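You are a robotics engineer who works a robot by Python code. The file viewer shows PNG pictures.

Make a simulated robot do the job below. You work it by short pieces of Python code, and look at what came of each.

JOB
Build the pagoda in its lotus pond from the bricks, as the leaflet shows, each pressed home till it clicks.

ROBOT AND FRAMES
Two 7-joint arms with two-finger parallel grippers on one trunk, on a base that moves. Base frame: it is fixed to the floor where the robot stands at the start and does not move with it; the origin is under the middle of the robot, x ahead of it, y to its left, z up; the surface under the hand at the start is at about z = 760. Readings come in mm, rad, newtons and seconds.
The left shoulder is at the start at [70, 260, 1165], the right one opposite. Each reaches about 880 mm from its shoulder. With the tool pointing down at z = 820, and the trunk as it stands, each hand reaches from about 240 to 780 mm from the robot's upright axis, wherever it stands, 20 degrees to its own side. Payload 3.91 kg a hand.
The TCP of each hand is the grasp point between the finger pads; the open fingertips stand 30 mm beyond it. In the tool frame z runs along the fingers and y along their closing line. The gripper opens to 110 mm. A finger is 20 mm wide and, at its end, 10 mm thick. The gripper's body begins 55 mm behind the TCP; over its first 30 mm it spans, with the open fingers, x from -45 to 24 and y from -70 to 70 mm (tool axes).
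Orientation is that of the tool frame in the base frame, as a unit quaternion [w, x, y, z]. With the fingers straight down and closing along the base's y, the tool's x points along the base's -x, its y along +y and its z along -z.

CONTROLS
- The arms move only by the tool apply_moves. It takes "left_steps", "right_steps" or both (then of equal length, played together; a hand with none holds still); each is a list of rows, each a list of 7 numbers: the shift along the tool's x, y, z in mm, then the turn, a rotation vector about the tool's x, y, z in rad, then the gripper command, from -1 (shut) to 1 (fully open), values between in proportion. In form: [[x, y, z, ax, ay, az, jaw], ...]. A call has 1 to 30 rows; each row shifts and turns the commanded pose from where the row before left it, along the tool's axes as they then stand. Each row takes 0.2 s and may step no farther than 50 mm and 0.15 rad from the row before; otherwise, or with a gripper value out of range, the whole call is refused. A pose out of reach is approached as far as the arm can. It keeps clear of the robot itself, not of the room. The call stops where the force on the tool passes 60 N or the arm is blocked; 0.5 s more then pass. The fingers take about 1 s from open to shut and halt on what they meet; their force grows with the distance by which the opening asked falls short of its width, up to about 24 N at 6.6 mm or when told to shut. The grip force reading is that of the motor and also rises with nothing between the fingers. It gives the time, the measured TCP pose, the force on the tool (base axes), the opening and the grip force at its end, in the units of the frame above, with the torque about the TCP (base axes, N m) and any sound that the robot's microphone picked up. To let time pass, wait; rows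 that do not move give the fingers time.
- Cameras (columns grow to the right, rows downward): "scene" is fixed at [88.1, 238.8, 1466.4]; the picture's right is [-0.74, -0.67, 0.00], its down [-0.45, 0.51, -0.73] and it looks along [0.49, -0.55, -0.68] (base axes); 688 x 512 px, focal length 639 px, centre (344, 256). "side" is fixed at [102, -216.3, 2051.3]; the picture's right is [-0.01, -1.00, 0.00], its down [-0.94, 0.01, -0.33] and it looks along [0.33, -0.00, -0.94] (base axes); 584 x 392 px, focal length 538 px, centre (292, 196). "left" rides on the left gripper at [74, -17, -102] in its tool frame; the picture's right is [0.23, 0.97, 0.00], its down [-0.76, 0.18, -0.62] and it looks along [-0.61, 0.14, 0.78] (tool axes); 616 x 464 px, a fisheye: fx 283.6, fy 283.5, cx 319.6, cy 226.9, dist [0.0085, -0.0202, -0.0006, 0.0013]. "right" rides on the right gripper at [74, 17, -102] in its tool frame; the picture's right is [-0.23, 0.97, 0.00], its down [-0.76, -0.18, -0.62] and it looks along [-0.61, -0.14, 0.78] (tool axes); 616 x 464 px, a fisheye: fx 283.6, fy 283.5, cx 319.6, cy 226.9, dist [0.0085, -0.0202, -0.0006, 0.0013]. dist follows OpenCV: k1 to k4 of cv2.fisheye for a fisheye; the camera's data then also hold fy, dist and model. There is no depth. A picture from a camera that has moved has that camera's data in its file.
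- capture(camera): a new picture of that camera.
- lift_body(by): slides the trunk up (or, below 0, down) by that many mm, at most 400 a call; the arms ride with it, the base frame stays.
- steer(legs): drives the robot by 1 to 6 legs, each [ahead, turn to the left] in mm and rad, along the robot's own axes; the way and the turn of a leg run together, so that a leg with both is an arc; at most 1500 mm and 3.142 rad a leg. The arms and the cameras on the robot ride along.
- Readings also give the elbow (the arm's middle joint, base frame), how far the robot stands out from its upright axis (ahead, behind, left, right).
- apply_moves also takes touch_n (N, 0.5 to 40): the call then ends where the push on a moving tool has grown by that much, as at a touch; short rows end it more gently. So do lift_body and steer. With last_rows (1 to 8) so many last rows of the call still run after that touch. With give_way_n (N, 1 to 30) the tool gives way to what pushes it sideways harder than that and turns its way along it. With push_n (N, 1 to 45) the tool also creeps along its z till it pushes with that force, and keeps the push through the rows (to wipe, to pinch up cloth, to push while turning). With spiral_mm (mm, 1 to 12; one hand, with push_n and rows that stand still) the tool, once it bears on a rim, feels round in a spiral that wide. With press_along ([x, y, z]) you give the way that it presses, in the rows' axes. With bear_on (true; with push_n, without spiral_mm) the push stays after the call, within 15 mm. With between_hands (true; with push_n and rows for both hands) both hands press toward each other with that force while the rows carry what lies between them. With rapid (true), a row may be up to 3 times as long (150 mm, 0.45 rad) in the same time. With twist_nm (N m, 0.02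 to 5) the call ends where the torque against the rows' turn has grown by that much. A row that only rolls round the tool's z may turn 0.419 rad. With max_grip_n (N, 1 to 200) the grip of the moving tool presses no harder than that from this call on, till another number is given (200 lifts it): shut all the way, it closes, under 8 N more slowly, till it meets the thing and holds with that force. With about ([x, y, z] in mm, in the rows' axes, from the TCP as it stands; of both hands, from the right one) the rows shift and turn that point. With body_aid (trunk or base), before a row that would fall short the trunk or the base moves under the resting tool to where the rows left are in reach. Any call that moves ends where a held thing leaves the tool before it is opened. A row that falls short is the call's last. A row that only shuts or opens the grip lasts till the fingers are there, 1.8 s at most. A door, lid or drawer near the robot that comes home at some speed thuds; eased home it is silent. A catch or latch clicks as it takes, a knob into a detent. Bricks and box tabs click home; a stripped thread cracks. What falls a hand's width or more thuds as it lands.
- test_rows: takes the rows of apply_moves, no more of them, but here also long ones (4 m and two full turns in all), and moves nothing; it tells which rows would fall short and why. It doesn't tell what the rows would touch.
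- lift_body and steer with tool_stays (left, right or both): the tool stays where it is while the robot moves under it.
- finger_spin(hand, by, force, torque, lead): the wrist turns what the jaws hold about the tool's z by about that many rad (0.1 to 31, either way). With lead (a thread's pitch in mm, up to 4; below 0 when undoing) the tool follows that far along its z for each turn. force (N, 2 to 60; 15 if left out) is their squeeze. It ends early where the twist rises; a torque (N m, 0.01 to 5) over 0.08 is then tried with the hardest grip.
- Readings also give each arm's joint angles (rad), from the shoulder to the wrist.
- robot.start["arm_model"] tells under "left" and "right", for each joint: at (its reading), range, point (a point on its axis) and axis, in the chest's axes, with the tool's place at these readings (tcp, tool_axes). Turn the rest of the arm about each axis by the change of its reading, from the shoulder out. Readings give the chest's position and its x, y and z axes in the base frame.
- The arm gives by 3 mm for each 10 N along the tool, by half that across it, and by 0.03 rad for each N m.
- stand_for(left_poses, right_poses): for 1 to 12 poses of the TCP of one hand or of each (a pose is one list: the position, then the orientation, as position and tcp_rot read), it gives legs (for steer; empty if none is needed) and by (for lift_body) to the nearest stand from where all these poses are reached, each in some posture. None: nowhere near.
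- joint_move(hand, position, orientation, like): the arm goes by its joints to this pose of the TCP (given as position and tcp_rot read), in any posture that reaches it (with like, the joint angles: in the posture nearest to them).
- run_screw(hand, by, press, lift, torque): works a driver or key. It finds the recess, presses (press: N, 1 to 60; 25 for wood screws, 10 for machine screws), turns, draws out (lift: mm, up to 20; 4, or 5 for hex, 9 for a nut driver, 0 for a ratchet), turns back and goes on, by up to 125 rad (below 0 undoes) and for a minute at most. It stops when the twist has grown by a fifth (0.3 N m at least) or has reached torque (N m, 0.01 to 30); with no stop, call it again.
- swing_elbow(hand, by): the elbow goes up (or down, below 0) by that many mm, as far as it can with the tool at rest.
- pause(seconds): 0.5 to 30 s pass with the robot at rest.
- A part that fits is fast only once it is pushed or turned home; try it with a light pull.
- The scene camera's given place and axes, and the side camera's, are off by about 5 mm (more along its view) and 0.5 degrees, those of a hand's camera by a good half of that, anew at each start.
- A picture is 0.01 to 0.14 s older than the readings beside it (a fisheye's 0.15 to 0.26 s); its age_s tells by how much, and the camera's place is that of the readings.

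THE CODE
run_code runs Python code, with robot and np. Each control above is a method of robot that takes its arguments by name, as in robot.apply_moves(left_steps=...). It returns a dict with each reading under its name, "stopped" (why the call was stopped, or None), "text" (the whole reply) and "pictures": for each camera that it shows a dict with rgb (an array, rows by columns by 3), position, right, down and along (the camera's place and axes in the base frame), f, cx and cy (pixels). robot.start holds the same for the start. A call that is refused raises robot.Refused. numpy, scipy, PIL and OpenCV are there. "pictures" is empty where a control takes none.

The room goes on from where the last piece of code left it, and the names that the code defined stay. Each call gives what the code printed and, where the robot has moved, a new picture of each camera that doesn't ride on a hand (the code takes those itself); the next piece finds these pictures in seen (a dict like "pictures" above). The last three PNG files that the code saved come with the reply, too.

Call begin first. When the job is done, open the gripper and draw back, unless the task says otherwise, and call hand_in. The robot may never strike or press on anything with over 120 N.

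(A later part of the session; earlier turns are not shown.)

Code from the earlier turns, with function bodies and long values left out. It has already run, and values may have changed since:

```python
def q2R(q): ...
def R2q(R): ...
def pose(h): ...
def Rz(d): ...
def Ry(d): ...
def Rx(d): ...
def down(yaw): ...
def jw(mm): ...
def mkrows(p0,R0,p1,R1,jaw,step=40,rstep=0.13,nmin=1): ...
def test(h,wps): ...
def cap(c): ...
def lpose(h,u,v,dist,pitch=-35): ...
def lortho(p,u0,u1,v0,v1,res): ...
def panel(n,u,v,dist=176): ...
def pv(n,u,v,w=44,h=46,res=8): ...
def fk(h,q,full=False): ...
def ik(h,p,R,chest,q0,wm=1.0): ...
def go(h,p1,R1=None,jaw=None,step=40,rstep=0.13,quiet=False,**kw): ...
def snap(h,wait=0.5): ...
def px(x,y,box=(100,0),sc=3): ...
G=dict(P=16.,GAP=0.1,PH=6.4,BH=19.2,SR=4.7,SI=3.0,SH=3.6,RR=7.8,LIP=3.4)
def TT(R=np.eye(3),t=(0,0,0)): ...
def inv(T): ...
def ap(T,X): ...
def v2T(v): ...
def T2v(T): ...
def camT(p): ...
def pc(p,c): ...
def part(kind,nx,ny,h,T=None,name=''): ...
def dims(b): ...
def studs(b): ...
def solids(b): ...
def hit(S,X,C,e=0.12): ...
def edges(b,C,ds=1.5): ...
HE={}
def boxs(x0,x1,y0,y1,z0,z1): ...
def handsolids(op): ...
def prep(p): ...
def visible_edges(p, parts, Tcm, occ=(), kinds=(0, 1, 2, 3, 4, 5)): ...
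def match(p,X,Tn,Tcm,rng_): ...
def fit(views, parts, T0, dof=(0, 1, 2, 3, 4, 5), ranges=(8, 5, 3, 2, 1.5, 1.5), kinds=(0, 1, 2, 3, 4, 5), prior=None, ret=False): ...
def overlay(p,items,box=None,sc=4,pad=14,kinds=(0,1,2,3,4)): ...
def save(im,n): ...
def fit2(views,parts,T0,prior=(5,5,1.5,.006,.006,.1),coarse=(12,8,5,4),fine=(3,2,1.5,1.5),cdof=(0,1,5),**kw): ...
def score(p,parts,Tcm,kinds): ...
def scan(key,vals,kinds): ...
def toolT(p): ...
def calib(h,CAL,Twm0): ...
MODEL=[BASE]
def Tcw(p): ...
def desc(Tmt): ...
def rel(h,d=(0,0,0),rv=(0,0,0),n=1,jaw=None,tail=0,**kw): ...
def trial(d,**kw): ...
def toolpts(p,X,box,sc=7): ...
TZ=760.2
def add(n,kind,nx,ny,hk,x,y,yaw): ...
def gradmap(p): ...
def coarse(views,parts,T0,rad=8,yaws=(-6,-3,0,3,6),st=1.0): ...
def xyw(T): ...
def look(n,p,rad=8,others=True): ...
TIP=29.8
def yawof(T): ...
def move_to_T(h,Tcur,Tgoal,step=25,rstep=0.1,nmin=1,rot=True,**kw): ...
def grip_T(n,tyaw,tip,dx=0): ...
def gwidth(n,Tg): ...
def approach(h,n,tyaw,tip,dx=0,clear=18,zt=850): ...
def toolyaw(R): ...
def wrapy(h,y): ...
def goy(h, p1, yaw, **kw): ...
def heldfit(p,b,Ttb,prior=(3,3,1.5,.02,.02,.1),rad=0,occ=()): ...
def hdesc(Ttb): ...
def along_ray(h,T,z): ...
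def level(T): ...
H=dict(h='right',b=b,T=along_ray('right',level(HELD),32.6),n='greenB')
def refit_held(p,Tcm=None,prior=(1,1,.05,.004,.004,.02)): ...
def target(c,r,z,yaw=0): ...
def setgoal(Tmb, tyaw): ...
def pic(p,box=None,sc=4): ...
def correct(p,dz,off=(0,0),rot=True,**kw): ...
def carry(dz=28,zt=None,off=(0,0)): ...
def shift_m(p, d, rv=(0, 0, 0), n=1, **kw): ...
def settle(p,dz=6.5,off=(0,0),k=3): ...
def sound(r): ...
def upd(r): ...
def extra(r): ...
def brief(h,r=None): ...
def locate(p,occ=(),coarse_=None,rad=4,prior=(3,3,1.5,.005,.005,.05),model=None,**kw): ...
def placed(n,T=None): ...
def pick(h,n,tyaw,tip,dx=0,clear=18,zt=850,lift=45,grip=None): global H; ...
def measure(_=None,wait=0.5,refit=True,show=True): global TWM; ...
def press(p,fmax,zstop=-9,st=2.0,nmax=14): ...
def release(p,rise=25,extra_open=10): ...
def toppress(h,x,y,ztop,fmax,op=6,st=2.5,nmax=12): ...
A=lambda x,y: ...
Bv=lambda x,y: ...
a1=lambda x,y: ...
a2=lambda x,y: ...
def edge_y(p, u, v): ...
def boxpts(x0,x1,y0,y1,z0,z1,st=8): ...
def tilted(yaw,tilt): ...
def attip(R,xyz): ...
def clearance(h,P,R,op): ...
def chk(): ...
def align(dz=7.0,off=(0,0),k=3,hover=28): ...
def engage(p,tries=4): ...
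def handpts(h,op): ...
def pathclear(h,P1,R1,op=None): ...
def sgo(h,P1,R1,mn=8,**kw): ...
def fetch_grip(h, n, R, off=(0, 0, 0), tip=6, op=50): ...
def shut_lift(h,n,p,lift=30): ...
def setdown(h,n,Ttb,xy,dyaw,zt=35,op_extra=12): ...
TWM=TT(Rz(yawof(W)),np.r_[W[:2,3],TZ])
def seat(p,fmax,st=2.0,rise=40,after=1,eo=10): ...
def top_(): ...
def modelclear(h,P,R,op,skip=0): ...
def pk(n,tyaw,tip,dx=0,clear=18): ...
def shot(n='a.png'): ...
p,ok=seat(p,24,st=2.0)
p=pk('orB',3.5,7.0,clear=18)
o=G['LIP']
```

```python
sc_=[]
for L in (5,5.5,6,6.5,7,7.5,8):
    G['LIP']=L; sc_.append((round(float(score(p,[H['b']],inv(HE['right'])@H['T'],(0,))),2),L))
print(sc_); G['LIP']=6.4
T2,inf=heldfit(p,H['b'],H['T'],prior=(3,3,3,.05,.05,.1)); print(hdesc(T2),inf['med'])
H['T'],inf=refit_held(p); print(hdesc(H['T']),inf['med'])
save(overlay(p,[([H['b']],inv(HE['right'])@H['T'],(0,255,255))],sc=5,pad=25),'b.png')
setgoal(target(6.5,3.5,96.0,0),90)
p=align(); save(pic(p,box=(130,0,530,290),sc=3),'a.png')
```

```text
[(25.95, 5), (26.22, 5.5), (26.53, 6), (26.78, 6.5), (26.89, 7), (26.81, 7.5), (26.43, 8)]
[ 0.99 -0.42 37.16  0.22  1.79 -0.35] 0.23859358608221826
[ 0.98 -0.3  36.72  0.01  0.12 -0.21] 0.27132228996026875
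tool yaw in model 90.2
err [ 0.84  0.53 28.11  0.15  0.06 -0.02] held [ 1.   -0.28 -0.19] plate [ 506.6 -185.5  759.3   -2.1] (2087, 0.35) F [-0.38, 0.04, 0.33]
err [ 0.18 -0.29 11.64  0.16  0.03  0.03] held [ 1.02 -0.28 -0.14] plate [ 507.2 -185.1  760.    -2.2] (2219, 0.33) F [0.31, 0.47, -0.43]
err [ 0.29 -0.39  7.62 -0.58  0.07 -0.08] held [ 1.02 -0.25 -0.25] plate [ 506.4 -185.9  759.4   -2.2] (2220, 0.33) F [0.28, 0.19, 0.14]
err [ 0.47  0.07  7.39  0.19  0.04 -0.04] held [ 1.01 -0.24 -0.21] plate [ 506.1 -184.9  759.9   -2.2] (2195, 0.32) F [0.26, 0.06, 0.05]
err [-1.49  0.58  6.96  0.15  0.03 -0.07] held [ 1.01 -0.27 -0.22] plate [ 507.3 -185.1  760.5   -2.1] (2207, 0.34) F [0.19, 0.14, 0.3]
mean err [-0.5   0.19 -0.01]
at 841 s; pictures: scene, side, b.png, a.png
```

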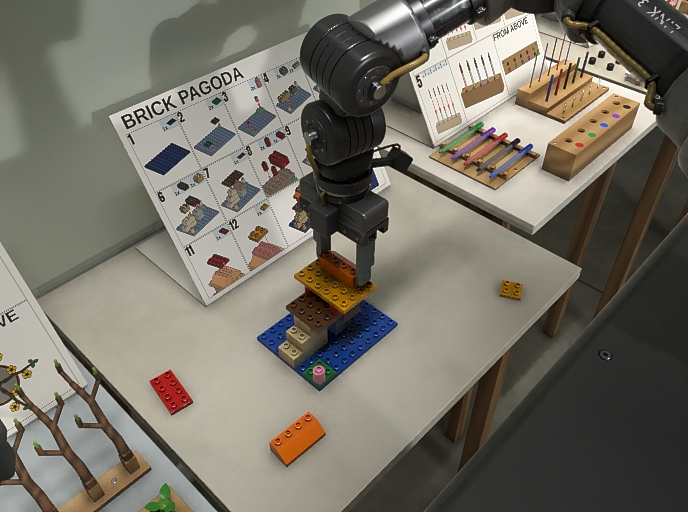

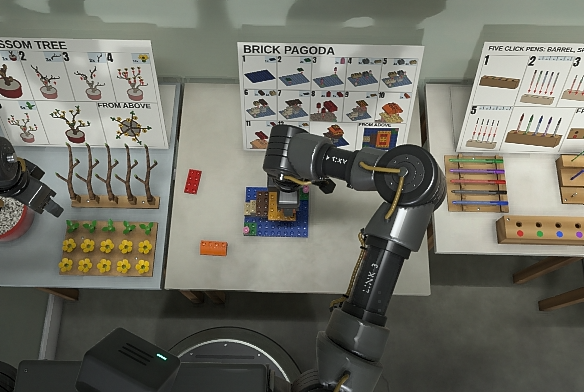

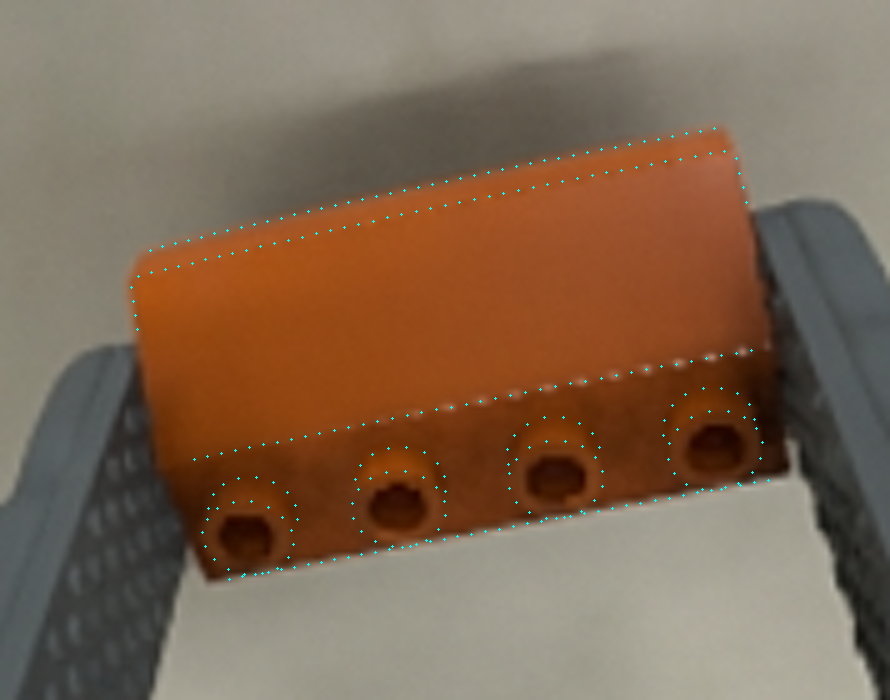

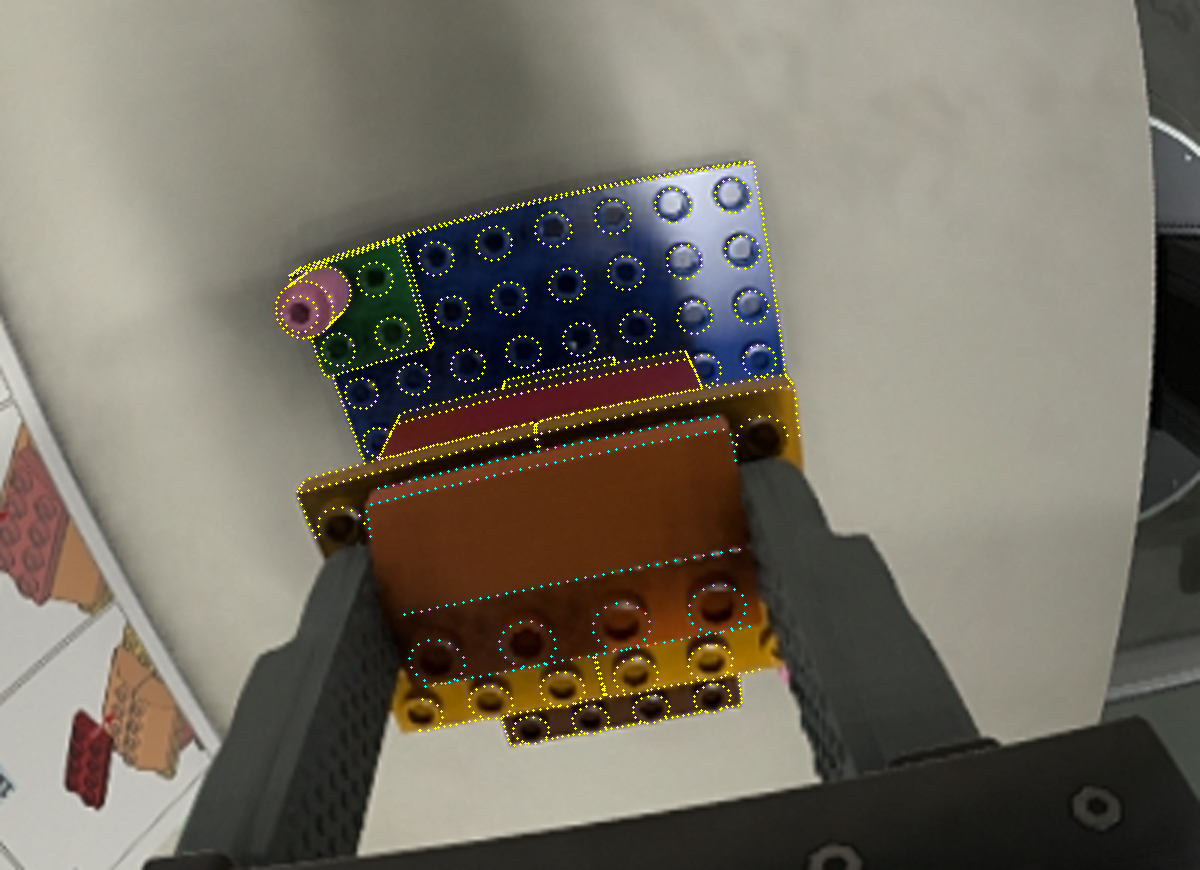

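```python
G['LIP']=6.9
p,ok=seat(p,30,st=2.5,after=1); print(ok); shot();
```

```text
>> stopped in row 6 (right hand): touch
err [-1.08 -0.23  4.44  0.21 -0.    0.12] held [ 1.04 -0.31 -0.07] plate [ 507.1 -185.4  759.8   -2.1] (2179, 0.33) F [0.16, 0.11, 0.82]
err [-1.02 -0.29  4.44  0.19  0.03  0.1 ] held [ 1.03 -0.29 -0.06] plate [ 507.1 -185.3  759.8   -2.1] (2197, 0.33) F [-0.41, 0.38, 0.31]
   >> stopped in row 5 (right hand): touch
err [-0.13 -0.09  3.8   0.17  0.05  0.07] held [ 1.02 -0.25 -0.11] plate [ 505.7 -185.7  760.6   -2.2] (2193, 0.34) F [-0.44, -0.1, 0.54]
err [-0.1  -0.06  3.5   0.13 -0.    0.07] held [ 1.   -0.26 -0.1 ] plate [ 505.8 -185.8  760.6   -2.3] (2180, 0.33) F [-0.24, -0.81, 4.9]
err [-0.11 -0.02  3.24 -0.04 -0.19 -0.  ] held [ 0.99 -0.27 -0.14] plate [ 505.8 -186.1  760.2   -2.3] (2192, 0.33) F [0.74, -2.71, 9.74]
err [-0.11  0.01  3.05 -0.18 -0.18  0.  ] held [ 0.99 -0.26 -0.13] plate [ 506.1 -185.4  759.4   -2.2] (2207, 0.32) F [-0.33, -4.22, 14.38]
err [-0.06  0.03  2.81 -0.12 -0.27  0.02] held [ 0.97 -0.27 -0.14] plate [ 506.3 -185.4  759.5   -2.2] (2190, 0.32) F [1.06, -3.93, 18.03]
   **  heard: click
err [-0.04 -0.05  0.07 -0.14 -0.18 -0.01] held [ 1.05 -0.26 -0.19] plate [ 505.7 -185.4  760.1   -2.2] (2186, 0.34) F [-0.42, -2.2, 18.49]
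err [-0.05 -0.05  0.08 -0.11 -0.19 -0.02] held [ 1.04 -0.27 -0.18] plate [ 505.7 -185.3  760.    -2.2] (2182, 0.34) F [-0.51, -2.73, 20.69]
True
(2799, 0.3)
at 860 s; pictures: scene, side, a.png
```

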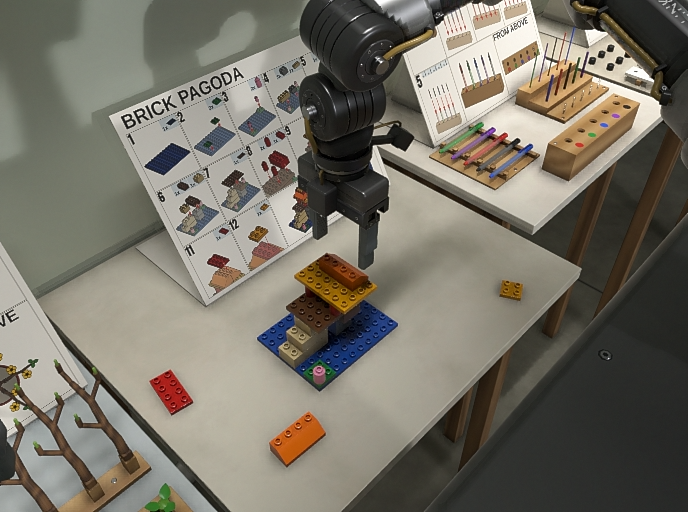

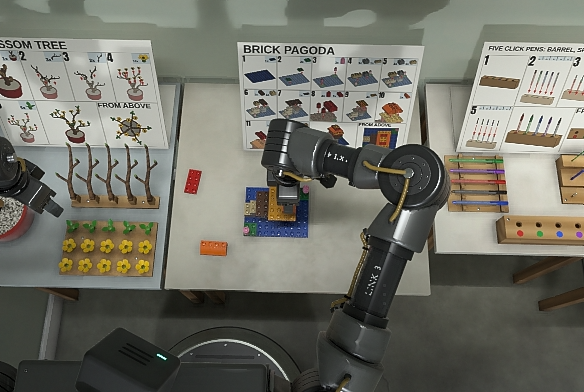

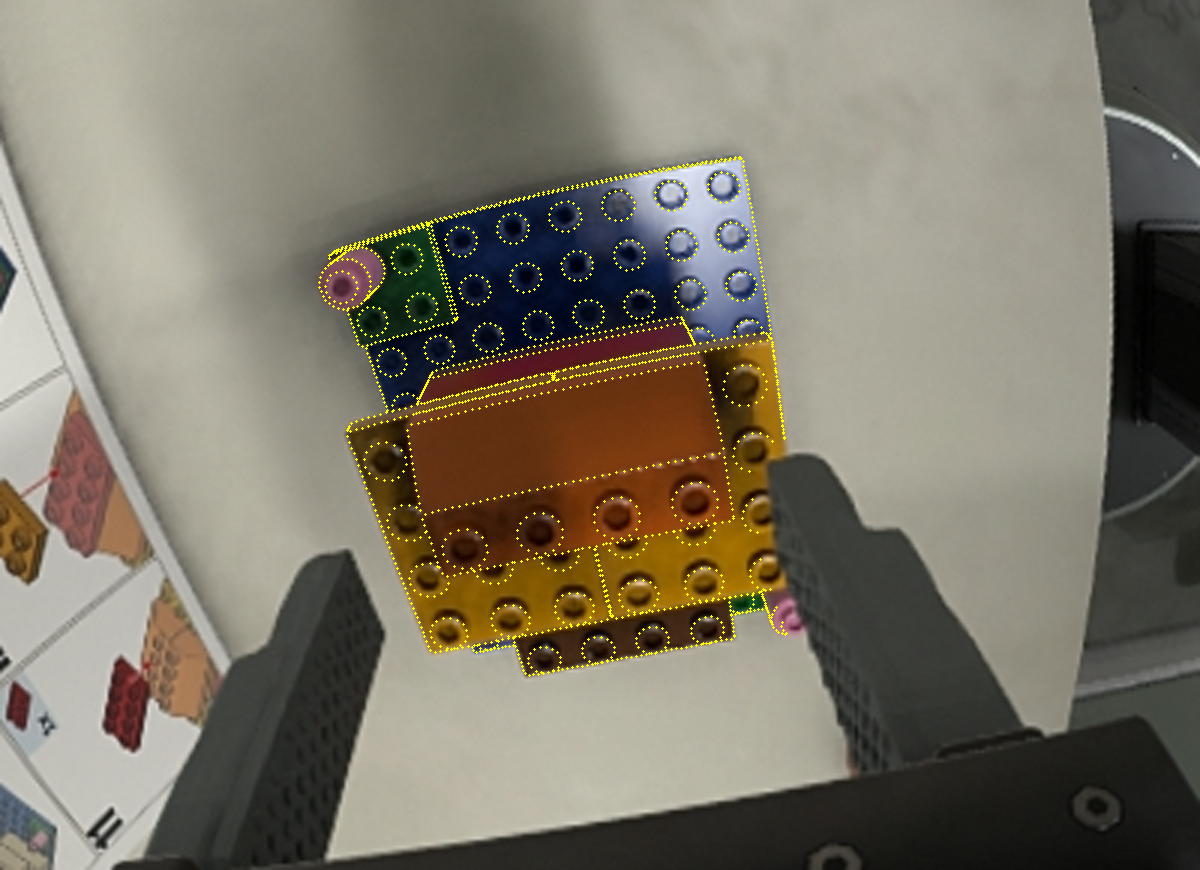

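```python
p=pk('orA',176,7.0,clear=18); save(H['pic'],'b.png')
setgoal(target(4.5,3.5,96.0,180),90)
carry(36,off=(0,3)); p=measure(); correct(p,26,(0,3)); p=measure(); correct(p,26,(0,2.5)); p=measure()
assert 1.2<p['E'][1]<4.5
r=correct(p,8,(0,2.2),touch_n=3); p=measure()
save(pic(p,box=(130,0,530,290),sc=3),'a.png')
```

```text
orA clear {'leaf1': 195, 'leaf2': 232, 'wall': 367, 'twig': 142, 'model': 27.3}
orA seen [413.71 -31.1  760.2  -94.61] 330 0.2
orA seen [413.2  -31.54 760.2  -94.71] 336 0.23
err [-0.37  2.29 -0.59] [ 0.31 -0.2  -0.01]
   >> stopped in row 10 (right hand): touch
touch 0.25 [-0.02  0.7  29.68 -0.01  0.31  0.04] 0.23
up [-0.19 -0.86 36.91  0.07  0.35 -0.04] 0.22 rise by fit 7.23 by reading 6.51
lifted [-0.27 -0.32 37.09 -0.21  0.17  0.05] 0.15 open 62.4
held [-0.14 -0.35 36.78 -0.04  0.08 -0.01] 0.18
tool yaw in model 90.0
err [-1.09  4.58 36.34  0.08  0.21 -0.35] held [-0.13 -0.32 -0.06] plate [ 506.4 -185.7  759.8   -2.1] (2115, 0.33) F [-0.13, -0.05, 0.52]
err [-0.31  3.37 26.91  0.04  0.21  0.17] held [-0.12 -0.29 -0.08] plate [ 505.9 -186.2  759.6   -2.2] (2063, 0.34) F [-0.29, 0.55, 0.36]
err [ 0.41  2.71 25.49 -0.32 -0.1  -0.29] held [-0.12 -0.24 -0.12] plate [ 506.2 -186.7  759.8   -2.2] (2032, 0.35) F [-0.1, 0.18, -0.25]
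err [-0.84  1.6   7.87 -0.03 -0.04  0.1 ] held [-0.13 -0.32 -0.18] plate [ 506.2 -185.6  759.8   -2.2] (1970, 0.32) F [0.37, -0.01, -0.24]
at 883 s; pictures: scene, side, b.png, a.png
```

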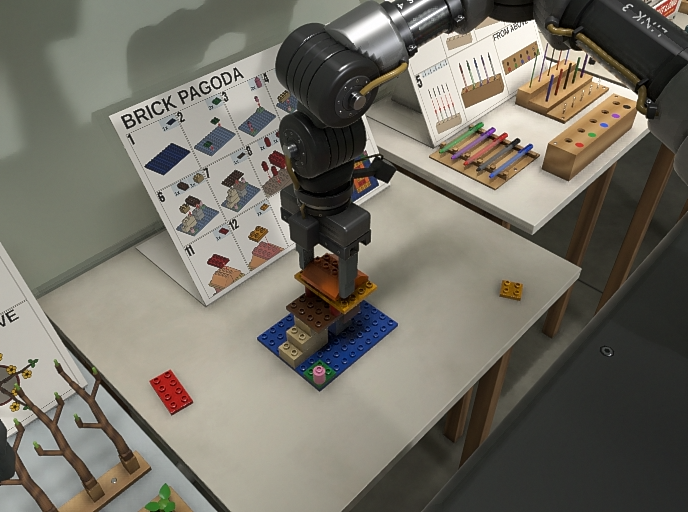

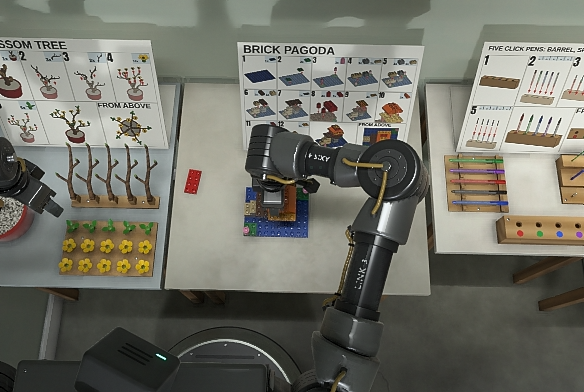

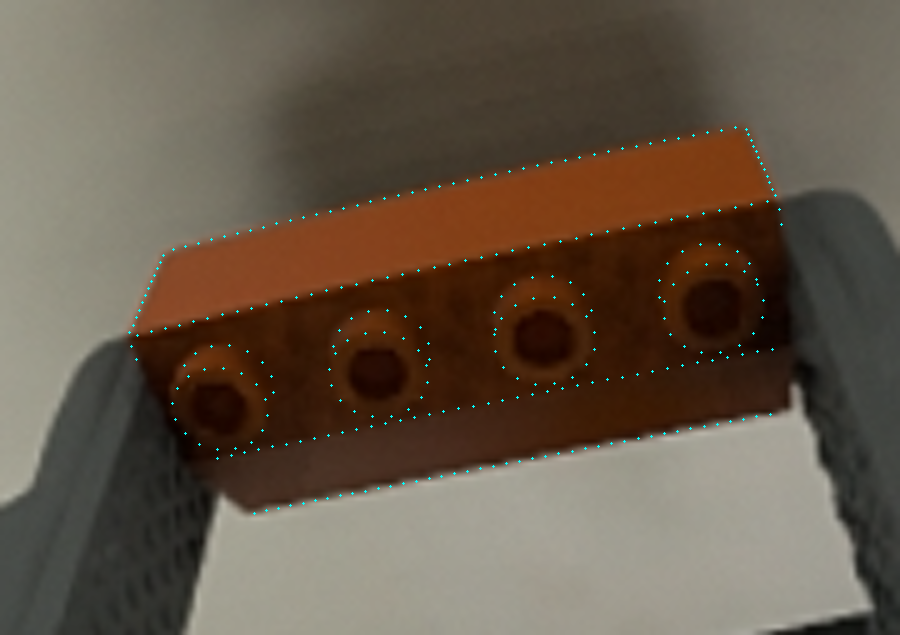

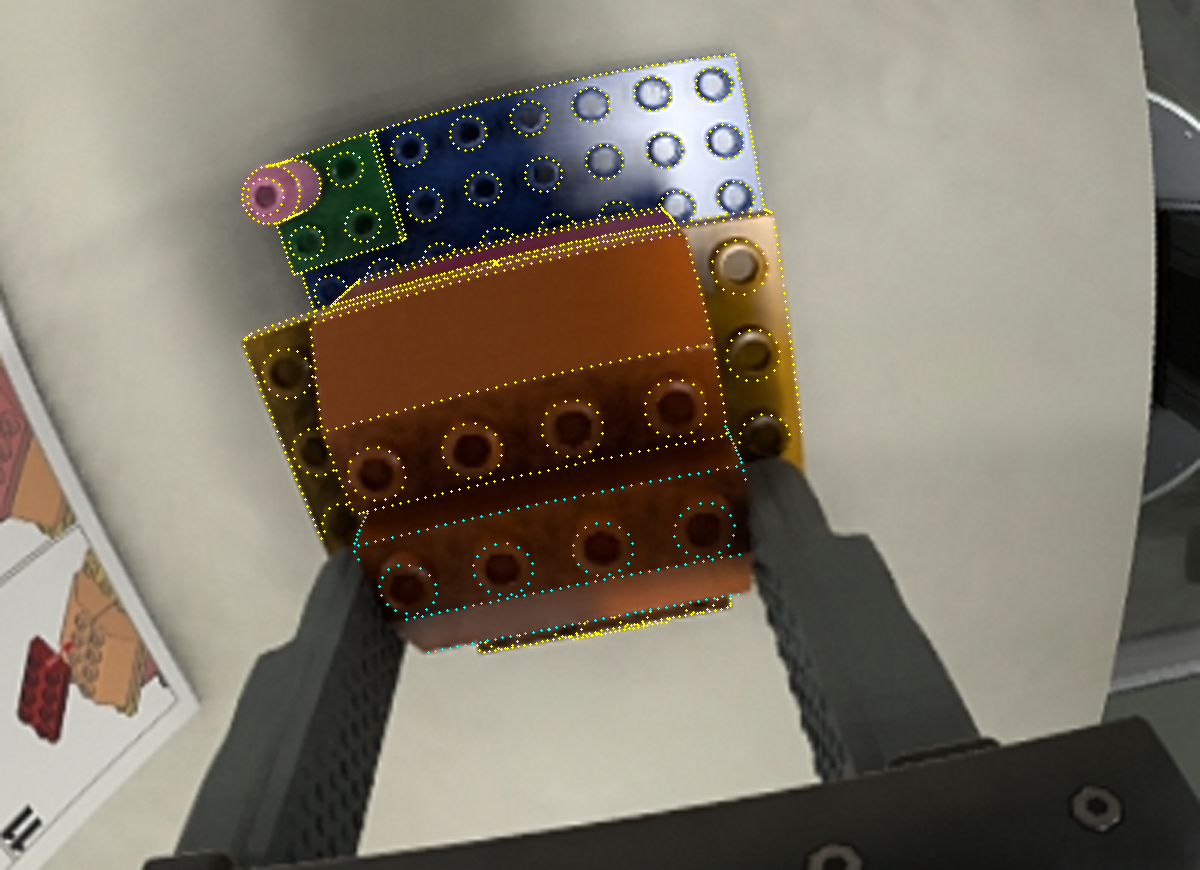

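```python
def refit_held(p,Tcm=None,prior=(1,1,.05,.004,.004,.02)):
    occ=[(b,p['Tcm']) for b in MODEL[-3:]] if 'Tcm' in p else ()
    return heldfit(p,H['b'],H['T'],prior=prior,occ=occ)
p=settle(p,7.0,(0,0.6),2)
p['c']=p['c']+[0,0.3,0]
p,ok=seat(p,30,st=2.5,after=1); print(ok); shot();
```

```text
err [ 0.1   0.92  7.84  0.03 -0.07  0.06] held [-0.15 -0.4  -0.23] plate [ 506.7 -186.3  760.    -2.2] (1953, 0.31) F [-0.01, -0.05, 0.41]
err [ 0.4   0.97  8.36  0.01 -0.05  0.1 ] held [-0.15 -0.38 -0.19] plate [ 506.6 -186.4  759.3   -2.2] (1977, 0.31) F [-0.1, -0.18, -0.19]
mean err [0.13 0.12 0.45]
   >> stopped in row 6 (right hand): touch
err [ 0.18  0.2   3.5   0.02 -0.07 -0.23] held [-0.16 -0.37 -0.14] plate [ 506.9 -186.6  759.6   -1.8] (1983, 0.29) F [-0.12, -0.76, 0.28]
err [ 0.17  0.21  3.48  0.08 -0.13 -0.2 ] held [-0.17 -0.38 -0.13] plate [ 506.3 -185.9  759.9   -1.8] (2007, 0.3) F [1.08, 0.07, 2.88]
err [ 0.19  0.21  3.31  0.03 -0.16 -0.22] held [-0.17 -0.38 -0.16] plate [ 506.4 -185.8  760.    -1.8] (2017, 0.29) F [-0.24, -1.23, 7.18]
err [ 0.2   0.22  3.14  0.13 -0.24 -0.21] held [-0.17 -0.38 -0.15] plate [ 505.6 -185.1  759.7   -1.9] (2008, 0.29) F [-0.27, 0.61, 11.57]
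err [ 0.2   0.21  2.98  0.06 -0.39 -0.24] held [-0.17 -0.38 -0.14] plate [ 505.8 -184.8  760.6   -1.8] (1953, 0.28) F [0.86, -1.27, 15.87]
err [ 0.2   0.22  2.64 -0.08 -0.45 -0.24] held [-0.17 -0.36 -0.15] plate [ 506.3 -185.2  760.2   -1.8] (1996, 0.29) F [-0.51, -3.28, 22.65]
   **  heard: click
err [ 0.16  0.28 -0.02 -0.09 -0.41 -0.2 ] held [-0.23 -0.37 -0.15] plate [ 506.8 -186.2  760.6   -1.8] (1981, 0.31) F [0.77, -2.05, 21.65]
err [ 0.16  0.28 -0.04 -0.11 -0.4  -0.22] held [-0.24 -0.36 -0.16] plate [ 506.8 -186.1  760.7   -1.8] (2012, 0.31) F [0.46, -2.33, 24.87]
True
(2782, 0.3)
at 902 s; pictures: scene, side, a.png
```

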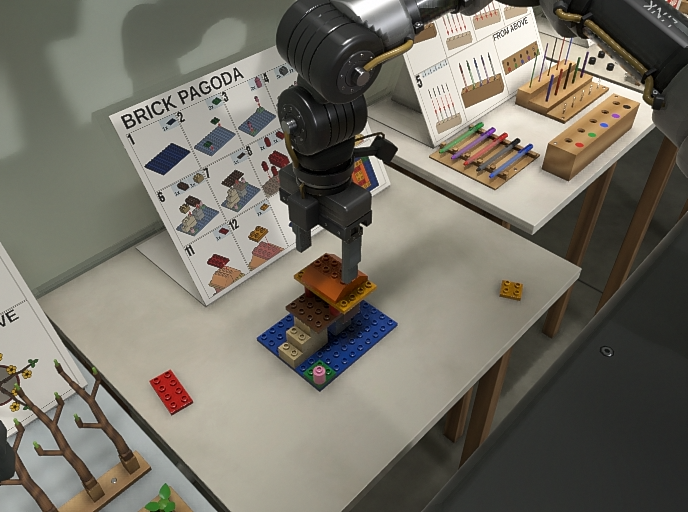

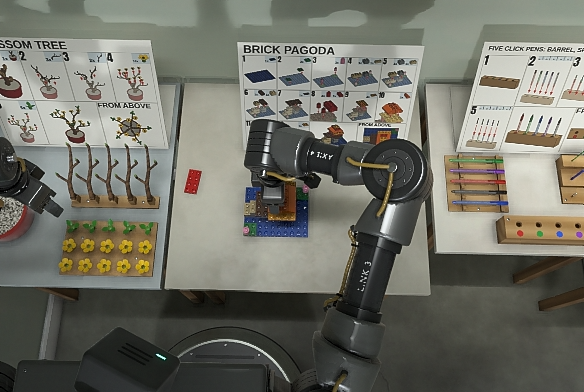

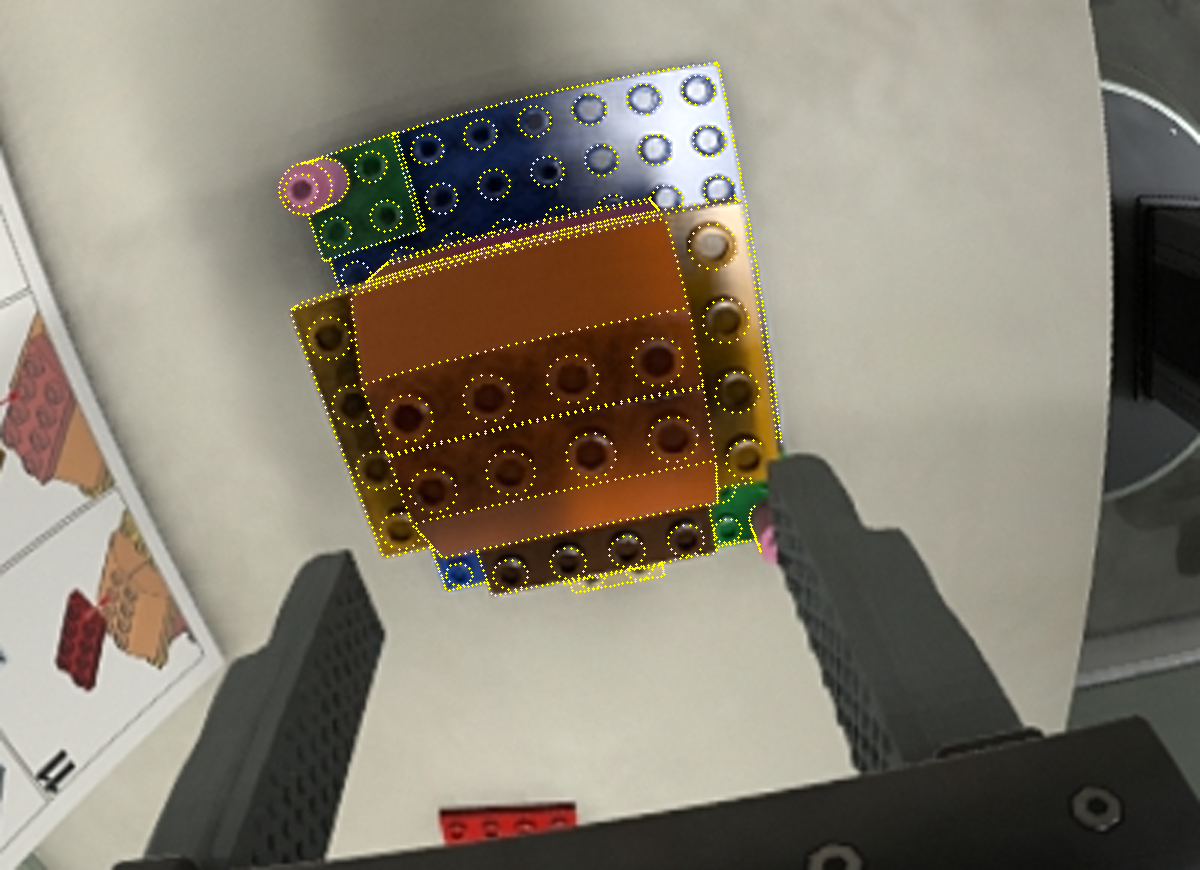

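```python
Tg=grip_T('redP',79,0); zt=TZ+top_()+TIP+22
print([clearance('right',Tg[:3,3]+[0,0,dz],Tg[:3,:3],80) for dz in (0,30,60)])
r=test('right',[(np.r_[Tg[:2,3],zt],Tg[:3,:3]),(Tg[:3,3],Tg[:3,:3])])
assert 'every row is in reach' in r['text']
p=pk('redP',79,1.3,clear=16); save(H['pic'],'b.png')
setgoal(target(5.5,3.5,115.2),90)
p=align(); save(pic(p,box=(130,0,530,290),sc=3),'a.png')
```

```text
[{'leaf1': 112, 'leaf2': 68, 'wall': 228, 'twig': 18}, {'leaf1': 117, 'leaf2': 74, 'wall': 228, 'twig': 18}, {'leaf1': 124, 'leaf2': 84, 'wall': 228, 'twig': 26}]
every row is in reach
redP clear {'leaf1': 112, 'leaf2': 68, 'wall': 228, 'twig': 18, 'model': 85.2}
redP seen [590.72  28.44 760.2  -10.33] 437 0.19
redP seen [590.6   27.79 760.2  -10.27] 423 0.3
err [-1.34  0.24  3.83] [-0.14 -0.23  0.25]
   >> stopped in row 7 (right hand): touch
touch 0.35 [-0.47  0.11 30.57  0.14  0.04  0.34] 0.25
up [-0.28 -0.66 31.51  0.2   0.04  0.33] 0.23 rise by fit 0.93 by reading 0.95
lifted [-0.06 -0.41 32.29  0.21  0.48  0.22] 0.22 open 62.9
held [ 0.58 -0.2  30.89 -0.01  0.1   0.35] 0.33
tool yaw in model 89.7
err [-0.79 -0.14 27.61 -0.27  0.05  0.03] held [ 0.69 -0.14  0.32] plate [ 507.6 -185.4  760.    -1.8] (1997, 0.35) F [0.15, -0.19, 0.12]
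err [-0.34 -0.62 11.07 -0.12  0.11 -0.02] held [ 0.66 -0.16  0.26] plate [ 506.7 -184.8  759.6   -1.7] (2004, 0.32) F [0.4, 0.24, -0.05]
err [-0.25 -0.52  7.03 -0.12  0.14 -0.06] held [ 0.63 -0.17  0.22] plate [ 506.8 -186.   759.2   -1.8] (2047, 0.3) F [-0.26, -0.5, -0.09]
err [ 0.02  1.02  6.85  0.25 -0.23 -0.18] held [ 0.7  -0.18  0.12] plate [ 507.  -185.   759.4   -1.8] (2005, 0.31) F [-0.08, 0.21, -0.09]
err [ 0.74  0.24  6.61  0.21 -0.21 -0.1 ] held [ 0.65 -0.13  0.18] plate [ 507.4 -185.   760.4   -1.9] (2012, 0.33) F [0.21, 0.12, -0.09]
mean err [ 0.25  0.08 -0.13]
at 922 s; pictures: scene, side, b.png, a.png
```

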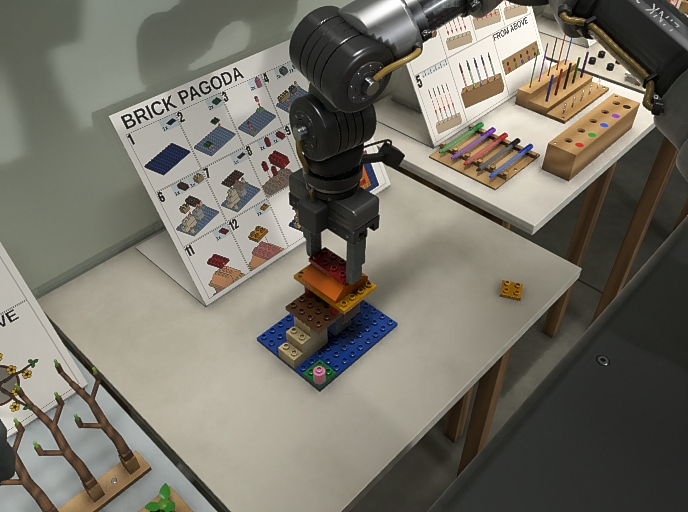

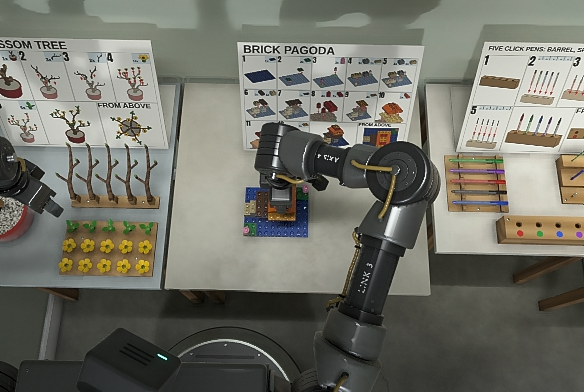

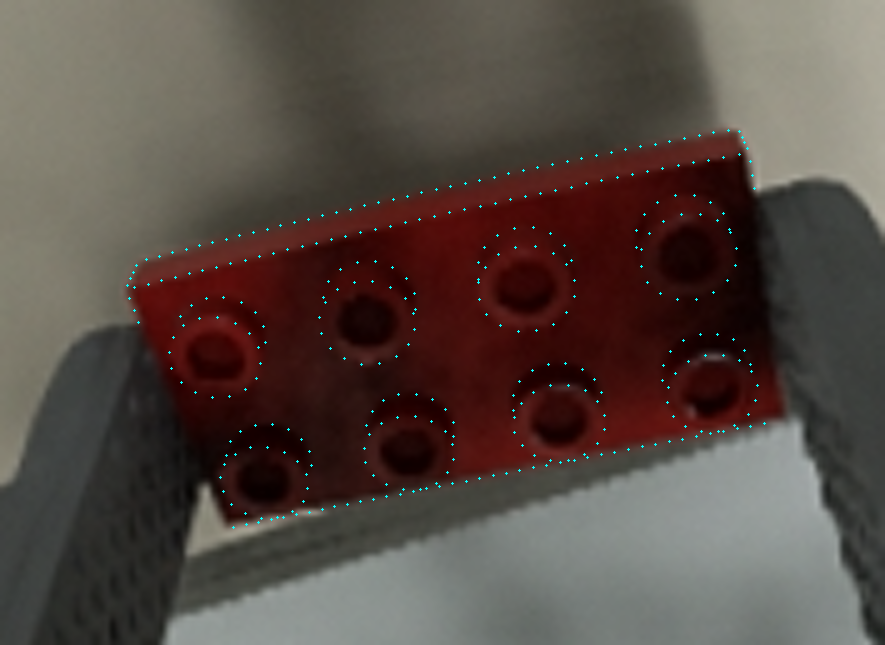

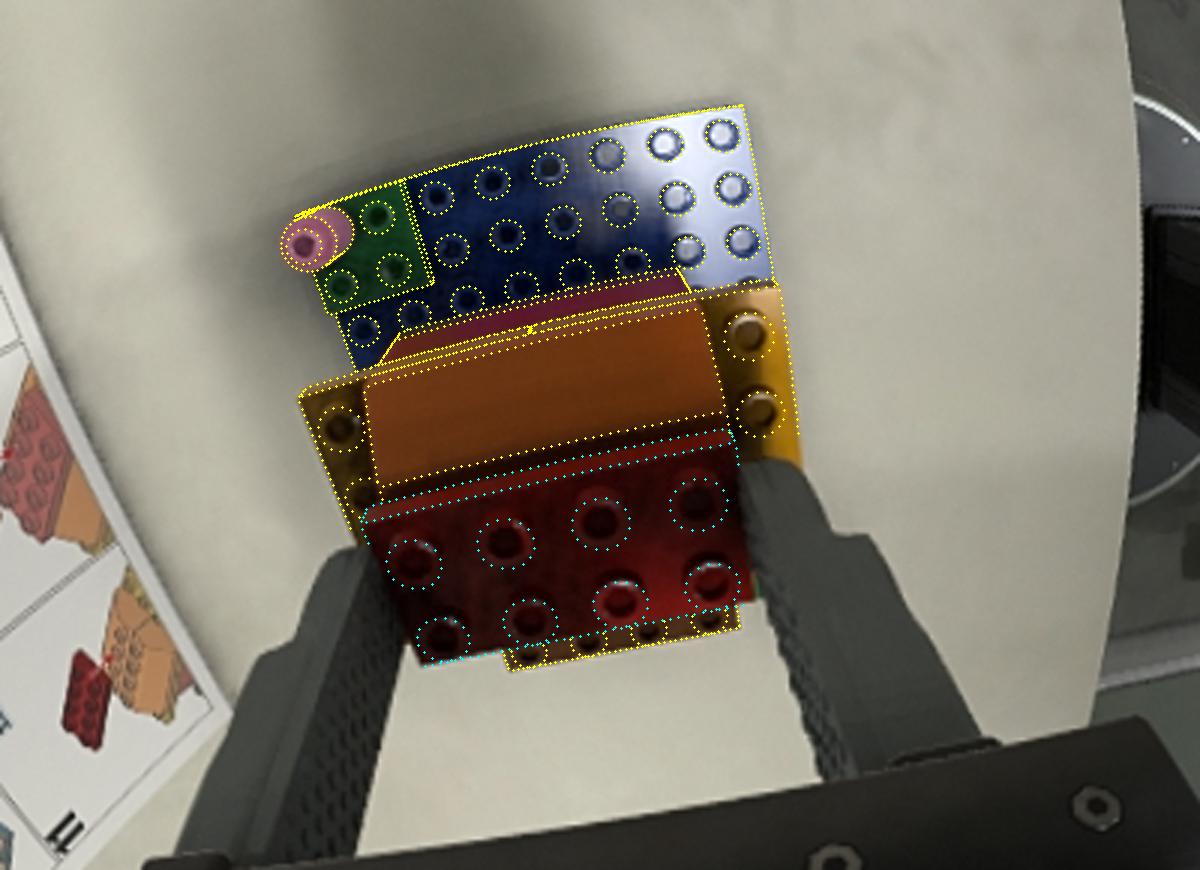

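```python
p,ok=seat(p,30,st=2.5,after=1); print(ok)
if ok:
    p=pk('yel22',114,1.4,clear=18); save(H['pic'],'b.png')
    setgoal(target(5.5,3.5,121.6),180)
    p=align(); save(pic(p,box=(130,0,530,290),sc=3),'a.png')
```

```text
>> stopped in row 4 (right hand): touch
err [ 1.02  0.32  5.57  0.21 -0.18 -0.1 ] held [ 0.65 -0.15  0.18] plate [ 507.3 -184.7  760.    -1.8] (2022, 0.32) F [0.09, -0.04, 1.0]
err [ 0.08  0.5   5.45  0.14 -0.12 -0.14] held [ 0.65 -0.17  0.13] plate [ 507.1 -185.6  759.5   -1.8] (2050, 0.32) F [0.14, -0.01, 2.58]
   >> stopped in row 4 (right hand): touch
err [ 0.31  0.52  5.53  0.21 -0.24 -0.15] held [ 0.65 -0.18  0.14] plate [ 506.5 -185.2  759.8   -1.8] (2012, 0.32) F [-0.08, 0.17, 0.4]
err [-0.46 -0.37  5.37  0.23 -0.25 -0.12] held [ 0.63 -0.19  0.18] plate [ 506.8 -184.9  759.5   -1.8] (2024, 0.31) F [-0.12, -0.2, -0.22]
   >> stopped in row 6 (right hand): touch
err [-0.12 -0.38  4.73  0.25 -0.21 -0.08] held [ 0.61 -0.19  0.17] plate [ 507.2 -185.3  759.5   -1.9] (2065, 0.34) F [-0.39, -0.18, 0.27]
err [-0.11 -0.37  4.71  0.25 -0.21 -0.07] held [ 0.61 -0.2   0.19] plate [ 507.2 -185.3  759.5   -1.9] (2051, 0.35) F [-0.53, -0.57, 0.48]
   >> stopped in row 5 (right hand): touch
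err [-0.11 -0.34  4.62  0.23 -0.21 -0.04] held [ 0.6  -0.19  0.23] plate [ 507.1 -184.8  759.5   -1.7] (2089, 0.34) F [-0.37, -0.09, 0.33]
err [-0.11 -0.35  4.64  0.23 -0.21 -0.08] held [ 0.6  -0.19  0.2 ] plate [ 507.1 -184.8  759.5   -1.7] (2069, 0.34) F [-0.31, 0.0, 0.19]
Traceback (most recent call last):
  File "code75", line 2, in <module>
    p,ok=seat(p,30,st=2.5,after=1); print(ok)
         ~~~~^^^^^^^^^^^^^^^^^^^^^
  File "code54", line 3, in seat
    p=engage(p); p=press(p,fmax,st=st)
  File "code45", line 13, in engage
    raise RuntimeError('not engaged')
RuntimeError: not engaged
at 938 s; pictures: scene, side
```

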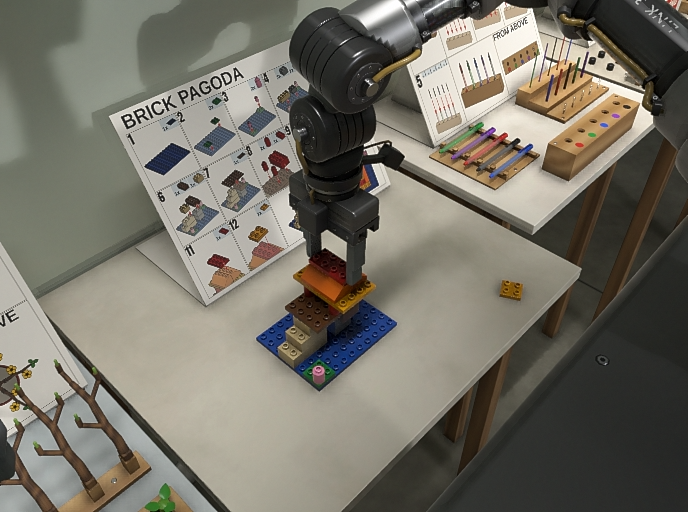

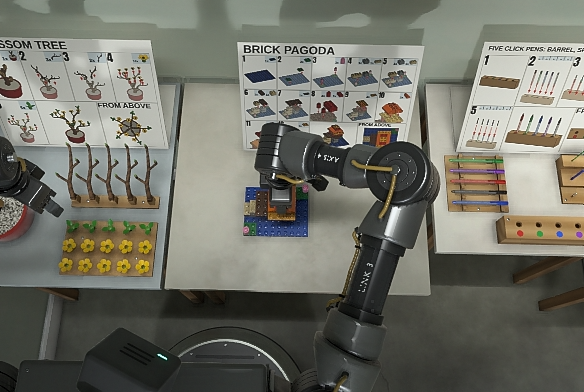

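```python
H['T']=along_ray('right',H['T'],31.95)
p=measure()
p=engage(p); p=press(p,30,st=2.5,zstop=-1.5); print(p['click'])
save(pic(p,box=(130,0,530,290),sc=3),'a.png')
```

```text
err [-0.06  0.18  3.66  0.84 -0.33 -0.07] held [ 0.15 -0.29  0.17] plate [ 507.3 -186.5  760.6   -1.8] (2065, 0.33) F [-0.04, 0.2, -1.68]
   >> stopped in row 3 (right hand): touch
err [-0.04  0.1   3.84  0.24 -0.24  0.05] held [ 0.16 -0.28  0.24] plate [ 507.2 -183.4  759.7   -1.9] (2078, 0.34) F [-0.19, 0.1, 0.2]
err [-0.03  0.13  3.55  0.23 -0.25  0.06] held [ 0.14 -0.29  0.28] plate [ 507.1 -183.4  759.7   -1.9] (2101, 0.34) F [-0.05, -0.63, 4.79]
err [-0.05  0.17  3.29  0.19 -0.32  0.11] held [ 0.12 -0.28  0.31] plate [ 507.  -183.4  759.7   -1.9] (2081, 0.33) F [0.34, -1.16, 9.25]
err [-0.07  0.18  2.95  0.18 -0.45  0.08] held [ 0.11 -0.27  0.3 ] plate [ 507.7 -184.9  760.5   -1.9] (2076, 0.33) F [-0.23, -1.97, 15.96]
err [-0.09  0.22  2.72  0.13 -0.53  0.07] held [ 0.11 -0.27  0.3 ] plate [ 507.8 -184.9  760.5   -1.9] (2103, 0.34) F [-0.42, -2.39, 18.14]
err [-0.01  0.01  0.23  0.2  -0.5   0.01] held [ 0.34 -0.29  0.26] plate [ 507.4 -183.7  760.    -1.8] (2073, 0.32) F [-0.04, -2.66, 18.13]
err [ 0.01  0.01  0.1   0.13 -0.38  0.05] held [ 0.37 -0.29  0.28] plate [ 507.4 -183.6  760.    -1.9] (2080, 0.32) F [-0.08, -2.78, 23.09]
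   **  heard: click
err [ 0.11  0.43 -0.57  0.14 -0.63 -0.34] held [-0.06 -0.38 -0.11] plate [ 507.8 -184.3  759.9   -1.8] (2081, 0.32) F [1.93, -2.65, 26.98]
True
at 951 s; pictures: scene, side, a.png
```

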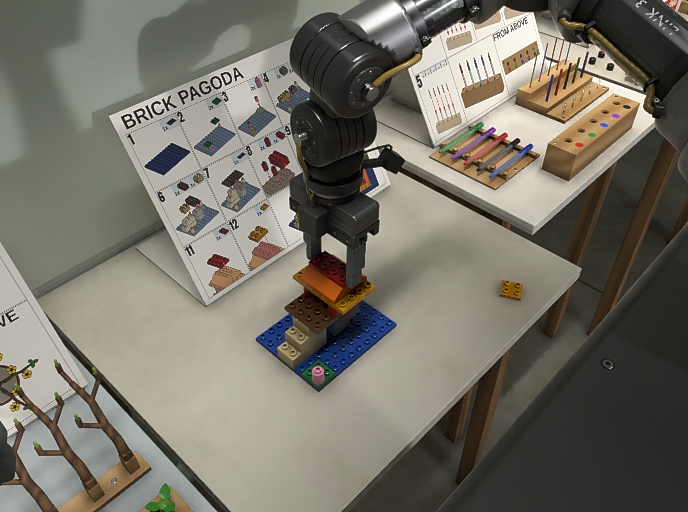

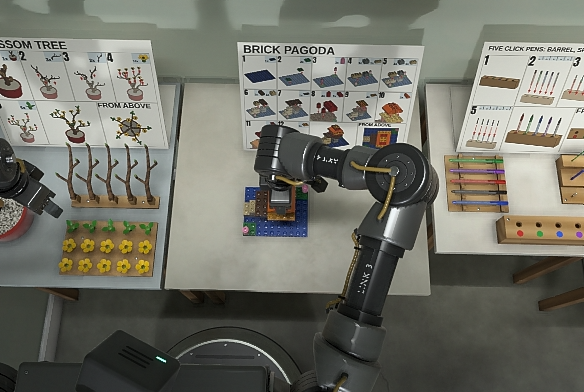

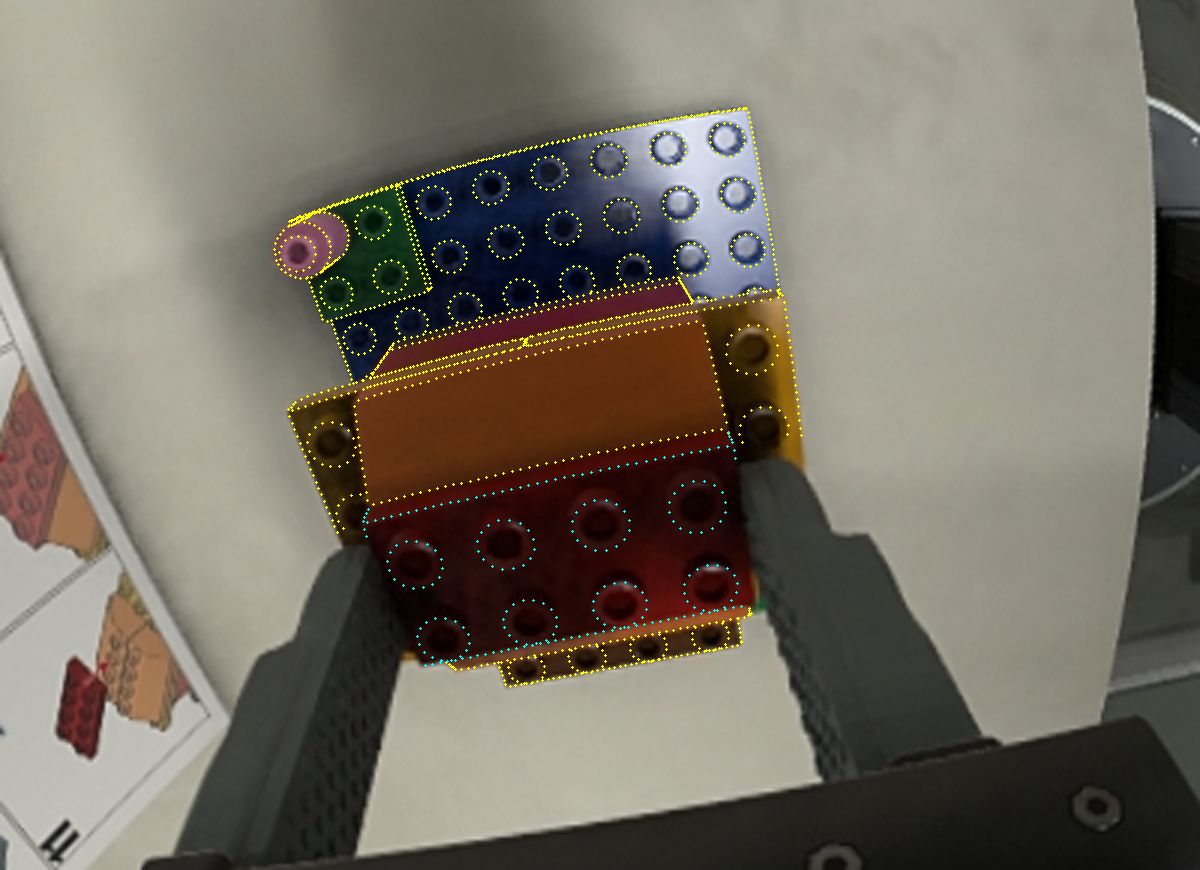

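```python
release(p,rise=35); placed('redP')
p=pk('yel22',114,1.4,clear=18); save(H['pic'],'b.png')
setgoal(target(5.5,3.5,121.6),180)
p=align(); save(pic(p,box=(130,0,530,290),sc=3),'a.png')
```

```text
yel22 clear {'leaf1': 255, 'leaf2': 551, 'wall': 464, 'twig': 517, 'model': 166.2}
yel22 seen [ 353.3  -433.7   760.2    24.27] 275 0.41
yel22 seen [ 352.55 -432.73  760.2    24.73] 267 0.27
err [-1.23 -0.65  2.81] [-0.26 -0.21 -0.28]
   >> stopped in row 7 (right hand): touch
touch 0.45 [ 0.04  2.01 31.14  0.32  0.06 -0.07] 0.31
up [-1.02 -0.2  32.54  0.37  0.01 -0.05] 0.28 rise by fit 1.4 by reading 1.6
lifted [-1.29 -0.53 32.34  0.56  0.27 -0.01] 0.2 open 30.7
held [-0.8  -0.3  31.33  0.    0.05  0.26] 0.26
tool yaw in model 179.7
err [-0.17 -1.99 28.15  0.22 -0.46  0.23] held [-0.67 -0.23  0.23] plate [ 507.6 -183.8  760.6   -2.1] (2814, 0.37) F [-0.18, -0.06, -0.38]
err [ 0.08  0.31 11.4  -0.12  0.02  0.23] held [-0.77 -0.26  0.28] plate [ 505.9 -184.   760.5   -2. ] (2709, 0.36) F [-0.24, 0.49, 0.27]
err [ 0.46  0.3   7.97 -0.11 -0.02 -0.22] held [-0.77 -0.26  0.33] plate [ 507.3 -183.3  760.8   -1.9] (2652, 0.34) F [0.12, -0.29, -0.14]
err [-0.14  1.29  7.41 -0.15  0.02  0.24] held [-0.77 -0.24  0.27] plate [ 506.9 -184.2  760.4   -2. ] (2674, 0.33) F [0.15, -0.23, 0.1]
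err [-0.6   0.03  5.94 -0.11  0.    0.28] held [-0.79 -0.25  0.33] plate [ 507.5 -184.7  759.7   -1.9] (2651, 0.35) F [-0.02, -0.19, -0.28]
mean err [-0.2   0.01 -0.35]
at 975 s; pictures: scene, side, b.png, a.png
```

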